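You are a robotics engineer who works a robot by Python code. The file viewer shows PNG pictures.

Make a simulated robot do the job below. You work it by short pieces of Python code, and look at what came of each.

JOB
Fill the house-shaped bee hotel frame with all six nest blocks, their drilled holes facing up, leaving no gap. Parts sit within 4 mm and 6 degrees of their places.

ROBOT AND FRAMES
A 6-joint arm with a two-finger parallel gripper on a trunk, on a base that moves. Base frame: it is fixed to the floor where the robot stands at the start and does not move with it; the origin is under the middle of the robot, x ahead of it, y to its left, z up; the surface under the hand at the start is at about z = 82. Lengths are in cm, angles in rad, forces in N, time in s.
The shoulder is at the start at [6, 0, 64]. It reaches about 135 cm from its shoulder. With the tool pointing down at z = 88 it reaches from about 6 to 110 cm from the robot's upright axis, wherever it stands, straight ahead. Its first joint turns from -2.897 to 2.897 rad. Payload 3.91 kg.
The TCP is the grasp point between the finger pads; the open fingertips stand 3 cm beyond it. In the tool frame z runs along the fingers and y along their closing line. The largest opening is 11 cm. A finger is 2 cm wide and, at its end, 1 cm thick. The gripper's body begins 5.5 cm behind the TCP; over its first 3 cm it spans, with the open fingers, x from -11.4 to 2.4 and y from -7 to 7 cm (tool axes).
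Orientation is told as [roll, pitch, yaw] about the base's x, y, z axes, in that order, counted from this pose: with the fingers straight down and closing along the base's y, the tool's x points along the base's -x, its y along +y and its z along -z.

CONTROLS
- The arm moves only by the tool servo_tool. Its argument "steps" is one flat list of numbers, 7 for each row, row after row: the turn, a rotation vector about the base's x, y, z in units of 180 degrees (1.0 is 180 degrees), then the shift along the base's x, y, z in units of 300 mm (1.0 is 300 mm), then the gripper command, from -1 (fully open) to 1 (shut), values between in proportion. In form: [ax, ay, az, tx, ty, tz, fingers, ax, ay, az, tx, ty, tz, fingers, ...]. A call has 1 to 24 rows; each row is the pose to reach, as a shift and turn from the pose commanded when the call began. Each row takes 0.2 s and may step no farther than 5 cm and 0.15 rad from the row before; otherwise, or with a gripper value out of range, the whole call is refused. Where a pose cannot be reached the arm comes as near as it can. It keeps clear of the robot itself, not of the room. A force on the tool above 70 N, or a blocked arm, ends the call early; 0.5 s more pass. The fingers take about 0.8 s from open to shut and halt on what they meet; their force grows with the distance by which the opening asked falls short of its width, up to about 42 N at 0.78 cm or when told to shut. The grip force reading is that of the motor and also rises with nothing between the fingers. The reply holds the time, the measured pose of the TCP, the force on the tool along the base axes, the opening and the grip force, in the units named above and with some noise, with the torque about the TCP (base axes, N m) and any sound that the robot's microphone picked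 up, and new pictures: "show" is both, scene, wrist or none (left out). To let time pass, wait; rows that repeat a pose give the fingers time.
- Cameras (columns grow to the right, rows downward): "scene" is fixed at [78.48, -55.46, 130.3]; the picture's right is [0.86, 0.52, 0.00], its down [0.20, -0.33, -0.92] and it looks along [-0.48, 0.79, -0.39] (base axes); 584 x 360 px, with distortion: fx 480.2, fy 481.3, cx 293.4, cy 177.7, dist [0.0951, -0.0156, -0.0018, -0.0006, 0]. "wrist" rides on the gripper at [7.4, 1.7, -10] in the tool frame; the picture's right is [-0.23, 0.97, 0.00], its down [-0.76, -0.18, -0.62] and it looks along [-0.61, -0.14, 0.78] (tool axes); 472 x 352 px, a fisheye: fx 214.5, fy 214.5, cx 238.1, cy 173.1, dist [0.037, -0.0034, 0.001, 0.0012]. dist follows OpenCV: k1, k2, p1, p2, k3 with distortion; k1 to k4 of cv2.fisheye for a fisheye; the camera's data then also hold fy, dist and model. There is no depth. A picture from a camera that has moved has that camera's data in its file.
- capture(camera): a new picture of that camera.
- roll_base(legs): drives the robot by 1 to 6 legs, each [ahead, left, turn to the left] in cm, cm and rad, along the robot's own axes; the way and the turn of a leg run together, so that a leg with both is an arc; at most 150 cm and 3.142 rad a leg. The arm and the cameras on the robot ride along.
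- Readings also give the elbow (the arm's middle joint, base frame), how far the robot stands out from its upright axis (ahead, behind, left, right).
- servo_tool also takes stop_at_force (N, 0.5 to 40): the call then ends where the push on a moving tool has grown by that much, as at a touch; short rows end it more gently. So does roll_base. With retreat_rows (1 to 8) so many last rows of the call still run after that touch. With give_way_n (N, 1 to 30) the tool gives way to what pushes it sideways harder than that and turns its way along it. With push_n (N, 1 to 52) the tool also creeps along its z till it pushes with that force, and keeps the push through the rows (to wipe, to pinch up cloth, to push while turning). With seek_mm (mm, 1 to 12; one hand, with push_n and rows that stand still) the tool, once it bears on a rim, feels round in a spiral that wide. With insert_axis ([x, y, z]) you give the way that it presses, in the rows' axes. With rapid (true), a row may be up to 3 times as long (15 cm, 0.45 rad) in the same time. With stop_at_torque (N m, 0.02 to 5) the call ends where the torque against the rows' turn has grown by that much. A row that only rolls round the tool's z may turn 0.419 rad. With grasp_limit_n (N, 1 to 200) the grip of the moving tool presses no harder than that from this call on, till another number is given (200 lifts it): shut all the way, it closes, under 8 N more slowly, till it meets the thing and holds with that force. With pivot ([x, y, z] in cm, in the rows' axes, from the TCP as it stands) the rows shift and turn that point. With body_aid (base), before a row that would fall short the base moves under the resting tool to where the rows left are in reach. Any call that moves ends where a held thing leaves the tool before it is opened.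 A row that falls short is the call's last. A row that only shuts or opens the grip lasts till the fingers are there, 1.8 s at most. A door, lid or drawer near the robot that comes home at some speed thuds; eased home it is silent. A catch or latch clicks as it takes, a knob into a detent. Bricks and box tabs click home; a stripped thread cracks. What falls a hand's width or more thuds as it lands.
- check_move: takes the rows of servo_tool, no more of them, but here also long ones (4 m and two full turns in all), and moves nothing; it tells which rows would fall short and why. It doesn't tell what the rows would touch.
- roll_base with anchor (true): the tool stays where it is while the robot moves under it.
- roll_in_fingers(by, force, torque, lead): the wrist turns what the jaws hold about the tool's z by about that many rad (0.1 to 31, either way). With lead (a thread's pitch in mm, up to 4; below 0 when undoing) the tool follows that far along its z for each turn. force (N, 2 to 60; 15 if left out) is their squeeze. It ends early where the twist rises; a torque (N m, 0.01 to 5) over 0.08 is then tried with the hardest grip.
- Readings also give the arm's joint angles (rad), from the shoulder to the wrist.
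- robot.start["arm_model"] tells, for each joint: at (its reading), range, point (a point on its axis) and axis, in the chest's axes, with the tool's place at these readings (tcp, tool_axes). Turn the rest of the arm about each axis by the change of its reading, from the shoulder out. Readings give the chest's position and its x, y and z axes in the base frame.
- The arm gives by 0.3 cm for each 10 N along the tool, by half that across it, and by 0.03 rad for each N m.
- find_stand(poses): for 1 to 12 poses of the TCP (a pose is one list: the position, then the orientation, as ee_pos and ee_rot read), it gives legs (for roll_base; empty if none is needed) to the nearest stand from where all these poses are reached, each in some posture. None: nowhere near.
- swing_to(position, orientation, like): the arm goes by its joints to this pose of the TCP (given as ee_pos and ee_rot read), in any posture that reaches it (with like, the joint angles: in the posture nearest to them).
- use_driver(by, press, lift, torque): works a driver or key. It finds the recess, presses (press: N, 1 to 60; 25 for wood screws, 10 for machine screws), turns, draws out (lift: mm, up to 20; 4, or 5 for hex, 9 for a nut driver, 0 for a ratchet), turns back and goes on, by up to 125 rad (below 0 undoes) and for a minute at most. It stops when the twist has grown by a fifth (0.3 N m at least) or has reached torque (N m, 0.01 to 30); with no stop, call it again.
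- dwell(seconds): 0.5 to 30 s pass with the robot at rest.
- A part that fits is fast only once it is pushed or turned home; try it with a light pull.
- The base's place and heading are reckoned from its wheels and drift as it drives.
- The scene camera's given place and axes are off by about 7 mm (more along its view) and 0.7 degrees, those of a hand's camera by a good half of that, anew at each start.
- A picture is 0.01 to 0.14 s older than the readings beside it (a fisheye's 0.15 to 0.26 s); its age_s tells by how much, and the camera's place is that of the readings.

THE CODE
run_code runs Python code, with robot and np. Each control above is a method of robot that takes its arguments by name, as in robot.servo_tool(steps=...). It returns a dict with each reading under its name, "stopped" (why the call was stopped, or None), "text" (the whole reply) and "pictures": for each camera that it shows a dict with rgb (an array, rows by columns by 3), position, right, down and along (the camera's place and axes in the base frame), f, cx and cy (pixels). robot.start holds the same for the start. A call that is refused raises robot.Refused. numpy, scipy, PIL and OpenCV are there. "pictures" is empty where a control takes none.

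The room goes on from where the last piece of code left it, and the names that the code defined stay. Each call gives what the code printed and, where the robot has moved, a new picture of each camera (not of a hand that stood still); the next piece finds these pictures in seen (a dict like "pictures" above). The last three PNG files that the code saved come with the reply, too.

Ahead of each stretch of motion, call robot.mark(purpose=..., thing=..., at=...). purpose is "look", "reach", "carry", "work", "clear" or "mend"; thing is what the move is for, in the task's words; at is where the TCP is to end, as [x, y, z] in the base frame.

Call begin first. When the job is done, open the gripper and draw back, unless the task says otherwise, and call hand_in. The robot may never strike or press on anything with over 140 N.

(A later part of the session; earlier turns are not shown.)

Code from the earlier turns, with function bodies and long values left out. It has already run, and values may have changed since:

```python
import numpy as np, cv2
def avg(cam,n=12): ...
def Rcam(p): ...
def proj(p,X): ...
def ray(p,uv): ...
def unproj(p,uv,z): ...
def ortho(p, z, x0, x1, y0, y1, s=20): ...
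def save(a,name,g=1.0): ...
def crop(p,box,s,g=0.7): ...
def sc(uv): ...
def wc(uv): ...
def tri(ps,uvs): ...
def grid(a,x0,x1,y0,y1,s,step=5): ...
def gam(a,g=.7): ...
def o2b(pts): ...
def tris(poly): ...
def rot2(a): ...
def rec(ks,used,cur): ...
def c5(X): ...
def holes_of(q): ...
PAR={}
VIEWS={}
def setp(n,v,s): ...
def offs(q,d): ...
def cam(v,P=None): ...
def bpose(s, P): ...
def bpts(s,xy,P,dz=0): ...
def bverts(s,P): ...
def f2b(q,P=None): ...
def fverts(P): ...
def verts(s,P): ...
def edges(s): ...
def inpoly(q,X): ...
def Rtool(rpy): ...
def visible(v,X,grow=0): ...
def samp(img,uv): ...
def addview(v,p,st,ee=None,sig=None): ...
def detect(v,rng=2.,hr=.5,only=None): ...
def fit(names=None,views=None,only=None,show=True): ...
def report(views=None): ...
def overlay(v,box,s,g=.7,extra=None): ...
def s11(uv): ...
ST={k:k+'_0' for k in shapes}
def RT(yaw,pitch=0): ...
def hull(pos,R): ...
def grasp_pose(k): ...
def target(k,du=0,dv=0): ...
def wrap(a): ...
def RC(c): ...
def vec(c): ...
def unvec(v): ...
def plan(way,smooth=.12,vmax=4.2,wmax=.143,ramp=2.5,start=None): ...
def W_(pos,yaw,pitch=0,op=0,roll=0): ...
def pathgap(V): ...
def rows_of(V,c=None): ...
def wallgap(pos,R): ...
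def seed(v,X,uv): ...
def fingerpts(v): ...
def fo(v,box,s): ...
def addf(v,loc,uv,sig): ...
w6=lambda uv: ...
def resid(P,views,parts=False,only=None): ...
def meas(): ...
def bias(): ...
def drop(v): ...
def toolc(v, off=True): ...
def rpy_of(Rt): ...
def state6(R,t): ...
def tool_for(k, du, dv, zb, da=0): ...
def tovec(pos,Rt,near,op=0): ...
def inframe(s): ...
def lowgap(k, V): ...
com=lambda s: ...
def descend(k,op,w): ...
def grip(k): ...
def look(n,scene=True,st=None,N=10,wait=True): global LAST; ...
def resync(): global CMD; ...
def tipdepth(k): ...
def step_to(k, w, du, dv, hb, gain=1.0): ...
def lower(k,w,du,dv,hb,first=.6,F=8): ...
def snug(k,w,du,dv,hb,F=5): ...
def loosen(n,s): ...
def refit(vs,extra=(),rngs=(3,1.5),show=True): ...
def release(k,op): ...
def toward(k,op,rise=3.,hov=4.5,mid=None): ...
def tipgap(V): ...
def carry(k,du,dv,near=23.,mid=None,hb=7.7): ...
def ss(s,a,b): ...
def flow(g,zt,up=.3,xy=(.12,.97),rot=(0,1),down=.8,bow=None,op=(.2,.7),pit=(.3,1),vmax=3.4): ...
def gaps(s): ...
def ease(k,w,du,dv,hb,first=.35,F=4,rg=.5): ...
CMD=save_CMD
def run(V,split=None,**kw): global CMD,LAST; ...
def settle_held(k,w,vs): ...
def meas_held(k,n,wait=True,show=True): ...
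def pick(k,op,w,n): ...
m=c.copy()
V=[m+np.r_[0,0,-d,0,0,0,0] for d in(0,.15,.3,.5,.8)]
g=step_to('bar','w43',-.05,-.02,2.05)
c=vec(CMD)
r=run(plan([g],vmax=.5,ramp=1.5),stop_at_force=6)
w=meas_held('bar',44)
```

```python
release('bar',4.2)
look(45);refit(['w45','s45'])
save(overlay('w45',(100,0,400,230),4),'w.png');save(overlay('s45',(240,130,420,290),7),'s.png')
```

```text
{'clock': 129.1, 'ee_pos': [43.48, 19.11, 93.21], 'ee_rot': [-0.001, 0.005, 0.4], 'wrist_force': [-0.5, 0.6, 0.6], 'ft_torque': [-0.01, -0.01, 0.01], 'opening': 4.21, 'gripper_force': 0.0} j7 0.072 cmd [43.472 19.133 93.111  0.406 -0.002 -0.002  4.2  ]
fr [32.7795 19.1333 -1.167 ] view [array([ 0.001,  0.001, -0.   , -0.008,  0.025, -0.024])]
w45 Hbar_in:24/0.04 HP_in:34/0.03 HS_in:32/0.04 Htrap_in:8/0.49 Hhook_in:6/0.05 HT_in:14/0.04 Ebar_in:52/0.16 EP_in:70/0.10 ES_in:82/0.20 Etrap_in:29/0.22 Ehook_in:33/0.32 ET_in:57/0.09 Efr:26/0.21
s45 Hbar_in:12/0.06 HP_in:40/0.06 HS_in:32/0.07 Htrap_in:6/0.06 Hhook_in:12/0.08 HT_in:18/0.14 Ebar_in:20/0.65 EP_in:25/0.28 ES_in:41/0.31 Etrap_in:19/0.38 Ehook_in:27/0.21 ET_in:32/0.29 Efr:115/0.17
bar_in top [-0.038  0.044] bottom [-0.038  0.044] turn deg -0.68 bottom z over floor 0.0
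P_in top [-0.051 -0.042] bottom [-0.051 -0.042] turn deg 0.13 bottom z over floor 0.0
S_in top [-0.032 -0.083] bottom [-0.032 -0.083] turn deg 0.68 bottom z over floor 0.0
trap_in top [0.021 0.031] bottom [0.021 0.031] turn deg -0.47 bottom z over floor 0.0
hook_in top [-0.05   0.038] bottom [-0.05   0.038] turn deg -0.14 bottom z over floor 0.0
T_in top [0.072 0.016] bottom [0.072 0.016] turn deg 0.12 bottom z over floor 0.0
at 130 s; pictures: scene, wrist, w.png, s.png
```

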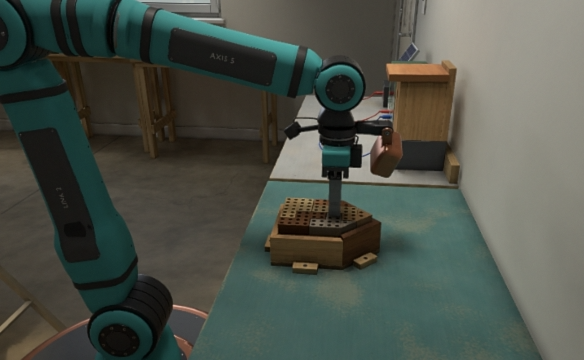

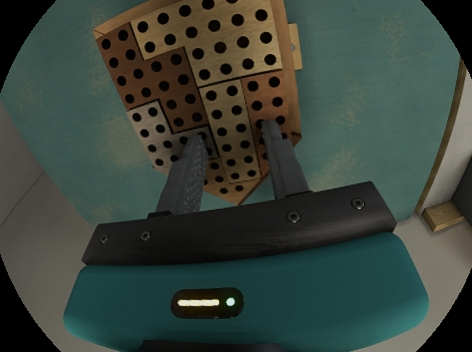

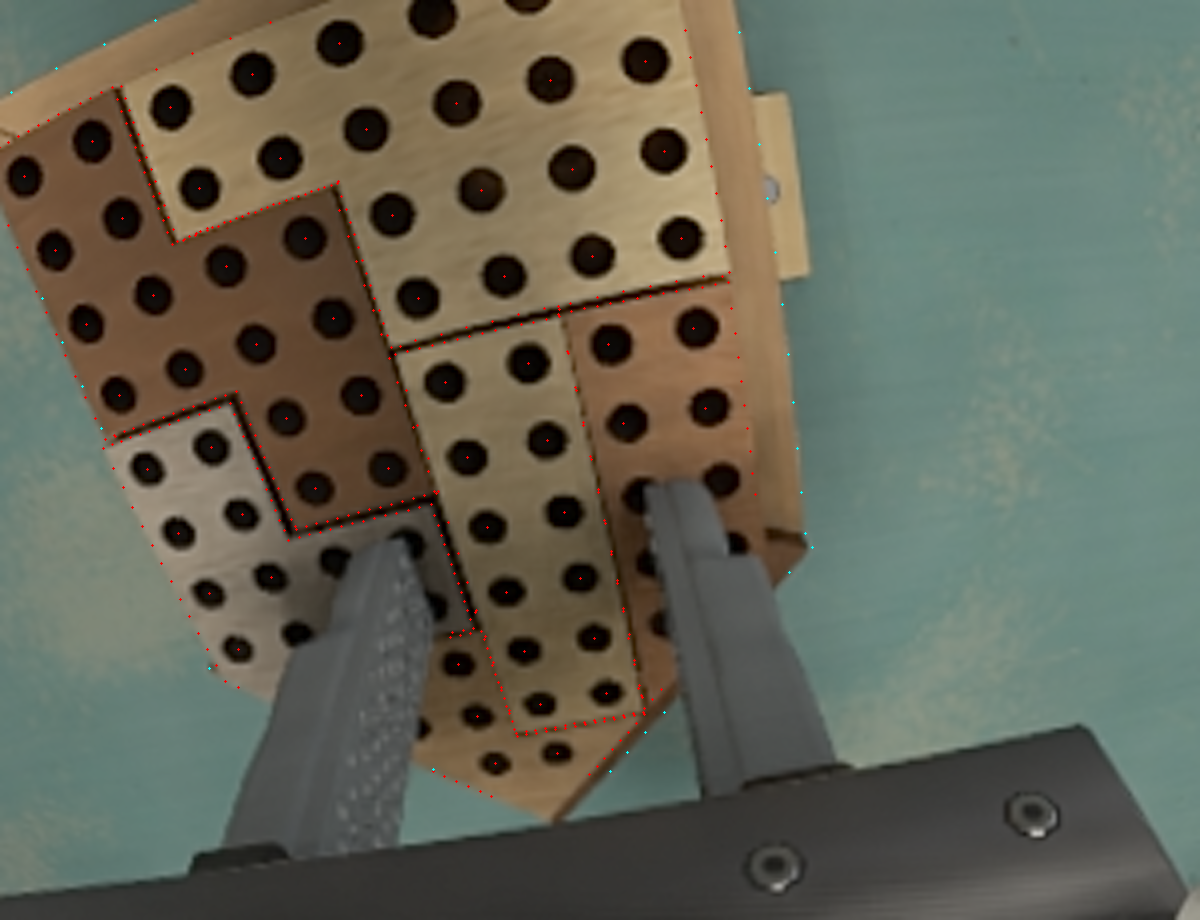

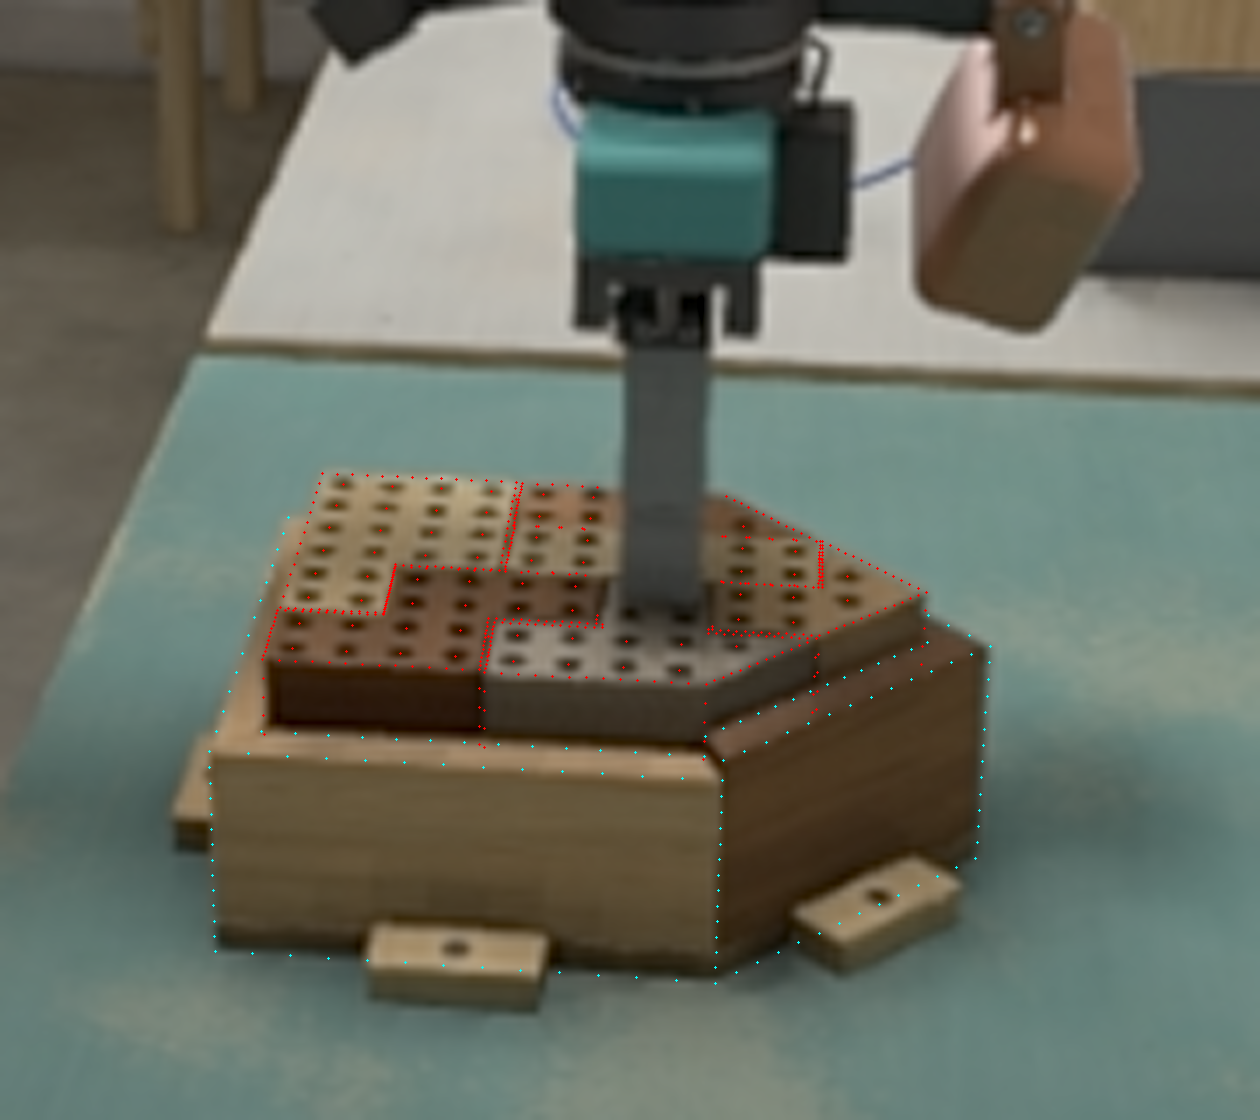

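```python
g=vec(CMD);g[2]+=13;g[6]=11
robot.mark(purpose='clear',thing='bee hotel frame',at=[float(x) for x in g[:3]])
r=run(plan([g],vmax=3,ramp=2));look(46);refit(['w46','s46'],show=False)
for k,s in ST.items(): setp(s,state6(*bpose(s,PAR)),np.array([.2,.2,.03,.5,.03,.03]))
for g in(1.5,1.):
    for v in('w46','s46'): detect(v,g)
    fit(list(ST.values())+['v_w46','fr'],['w46','s46'],show=False)
for s in ST.values(): inframe(s);print('   lean deg',np.degrees(np.hypot(*PAR[s][4:])).round(2))
report(['w46','s46'])
save(crop(VIEWS['w46']['p'],(120,0,340,180),6),'w.png');save(crop(VIEWS['s46']['p'],(230,150,420,290),7),'s.png')
```

```text
{'clock': 131.2, 'ee_pos': [43.49, 19.29, 105.89], 'ee_rot': [0.0, 0.001, 0.404], 'wrist_force': [-0.2, -0.4, -0.1], 'ft_torque': [-0.01, -0.04, 0.02], 'opening': 10.99, 'gripper_force': 0.0} j7 0.073 cmd [ 43.472  19.133 106.111   0.406  -0.002  -0.002  11.   ]
bar_in top [-0.053  0.047] bottom [-0.054  0.012] turn deg -0.65 bottom z over floor -0.01
   lean deg 0.29
P_in top [-0.058 -0.044] bottom [-0.066 -0.046] turn deg 0.23 bottom z over floor -0.01
   lean deg 0.06
S_in top [-0.041 -0.073] bottom [-0.04 -0.09] turn deg 0.84 bottom z over floor -0.01
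   lean deg 0.13
trap_in top [-0.066  0.044] bottom [0.061 0.027] turn deg 0.09 bottom z over floor -0.02
   lean deg 1.04
hook_in top [-0.074  0.056] bottom [0.009 0.025] turn deg 0.12 bottom z over floor -0.02
   lean deg 0.72
T_in top [0.067 0.032] bottom [-0.012  0.008] turn deg 0.1 bottom z over floor -0.01
   lean deg 0.67
w46 Hbar_in:24/0.04 HP_in:40/0.04 HS_in:32/0.04 Htrap_in:18/0.03 Hhook_in:12/0.06 HT_in:26/0.04 Ebar_in:46/0.16 EP_in:60/0.10 ES_in:50/0.10 Etrap_in:25/0.22 Ehook_in:42/0.21 ET_in:57/0.13 Efr:58/0.11
s46 Hbar_in:24/0.06 HP_in:40/0.06 HS_in:32/0.06 Htrap_in:18/0.05 Hhook_in:12/0.03 HT_in:26/0.07 Ebar_in:27/0.48 EP_in:27/0.19 ES_in:41/0.23 Etrap_in:27/0.20 Ehook_in:27/0.12 ET_in:37/0.20 Efr:113/0.15
at 132 s; pictures: scene, wrist, w.png, s.png
```

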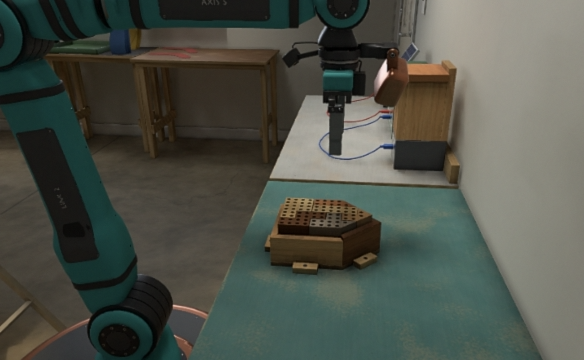

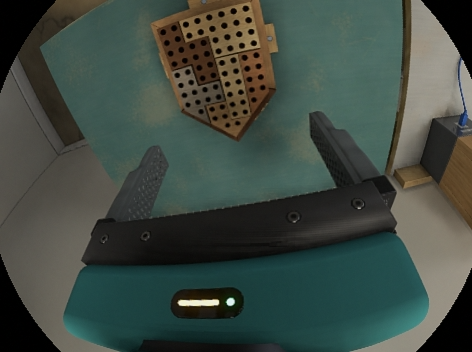

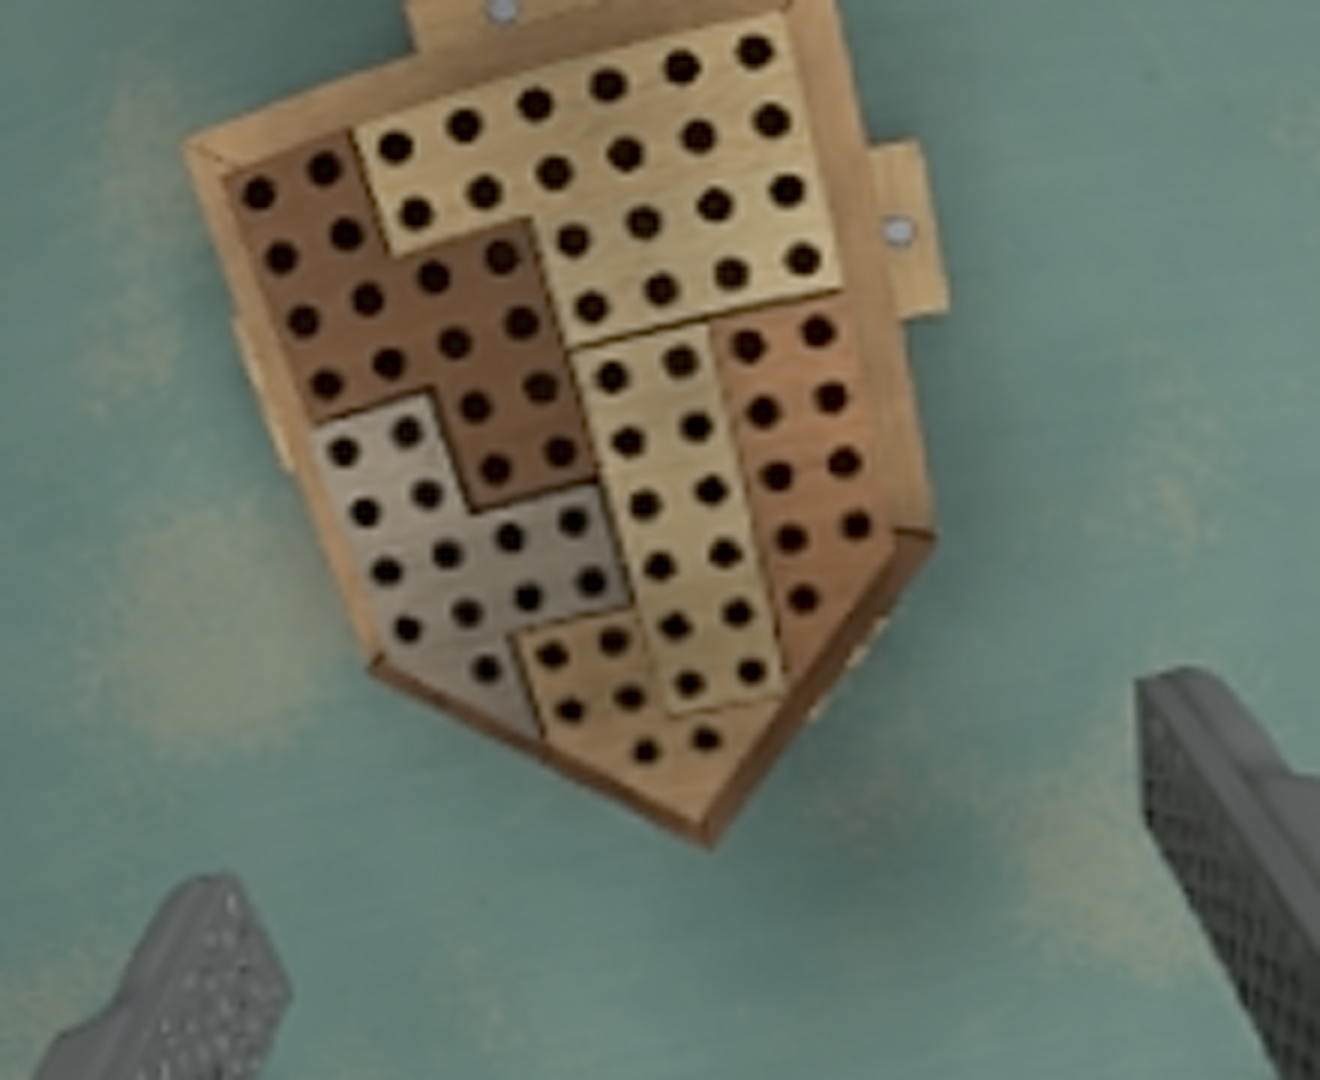

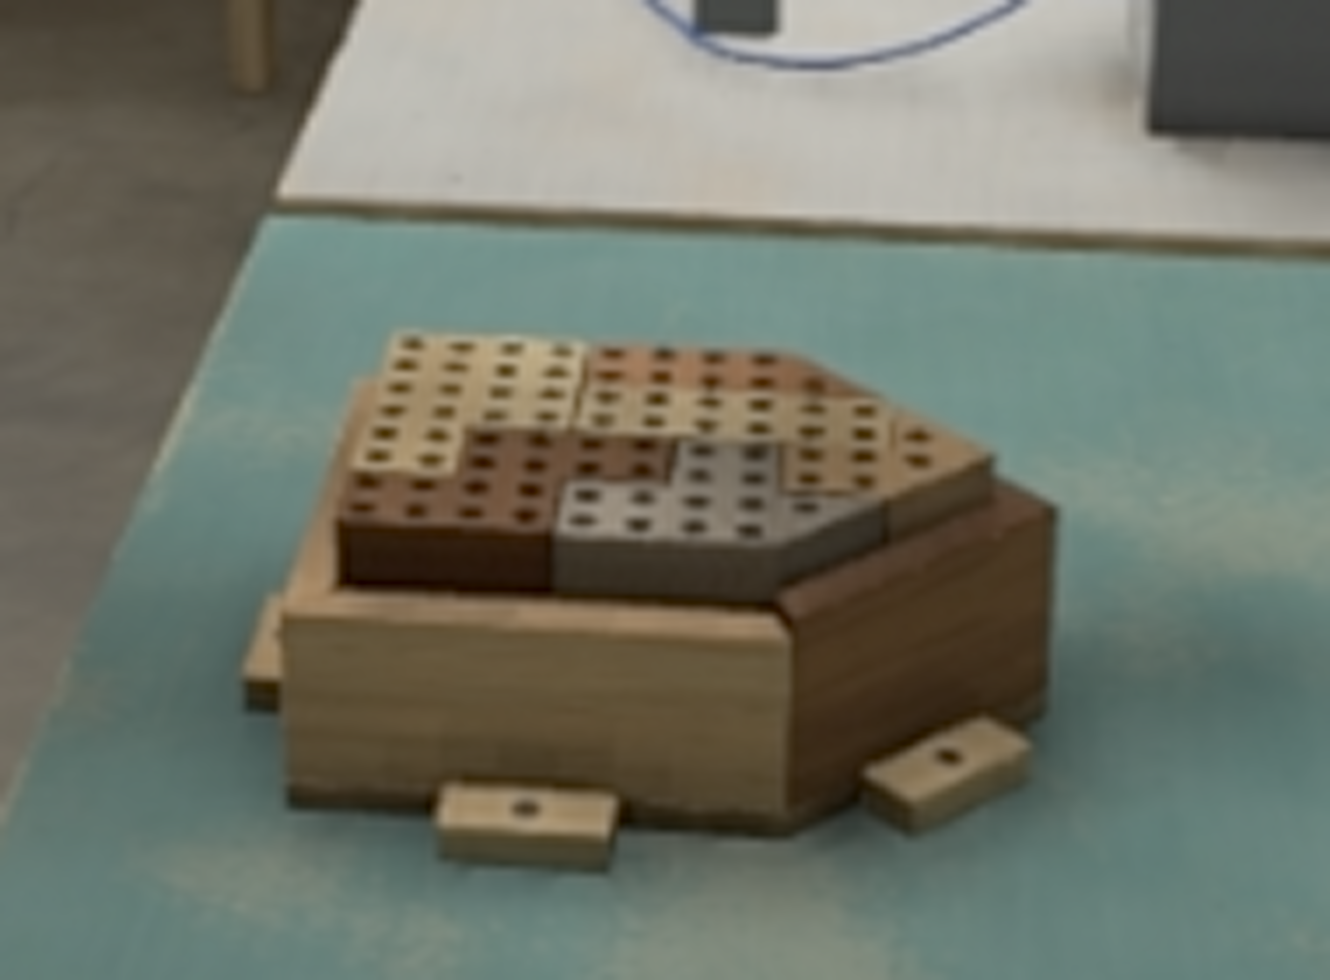

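Request:
hand_in()

```text
Handed in.
```

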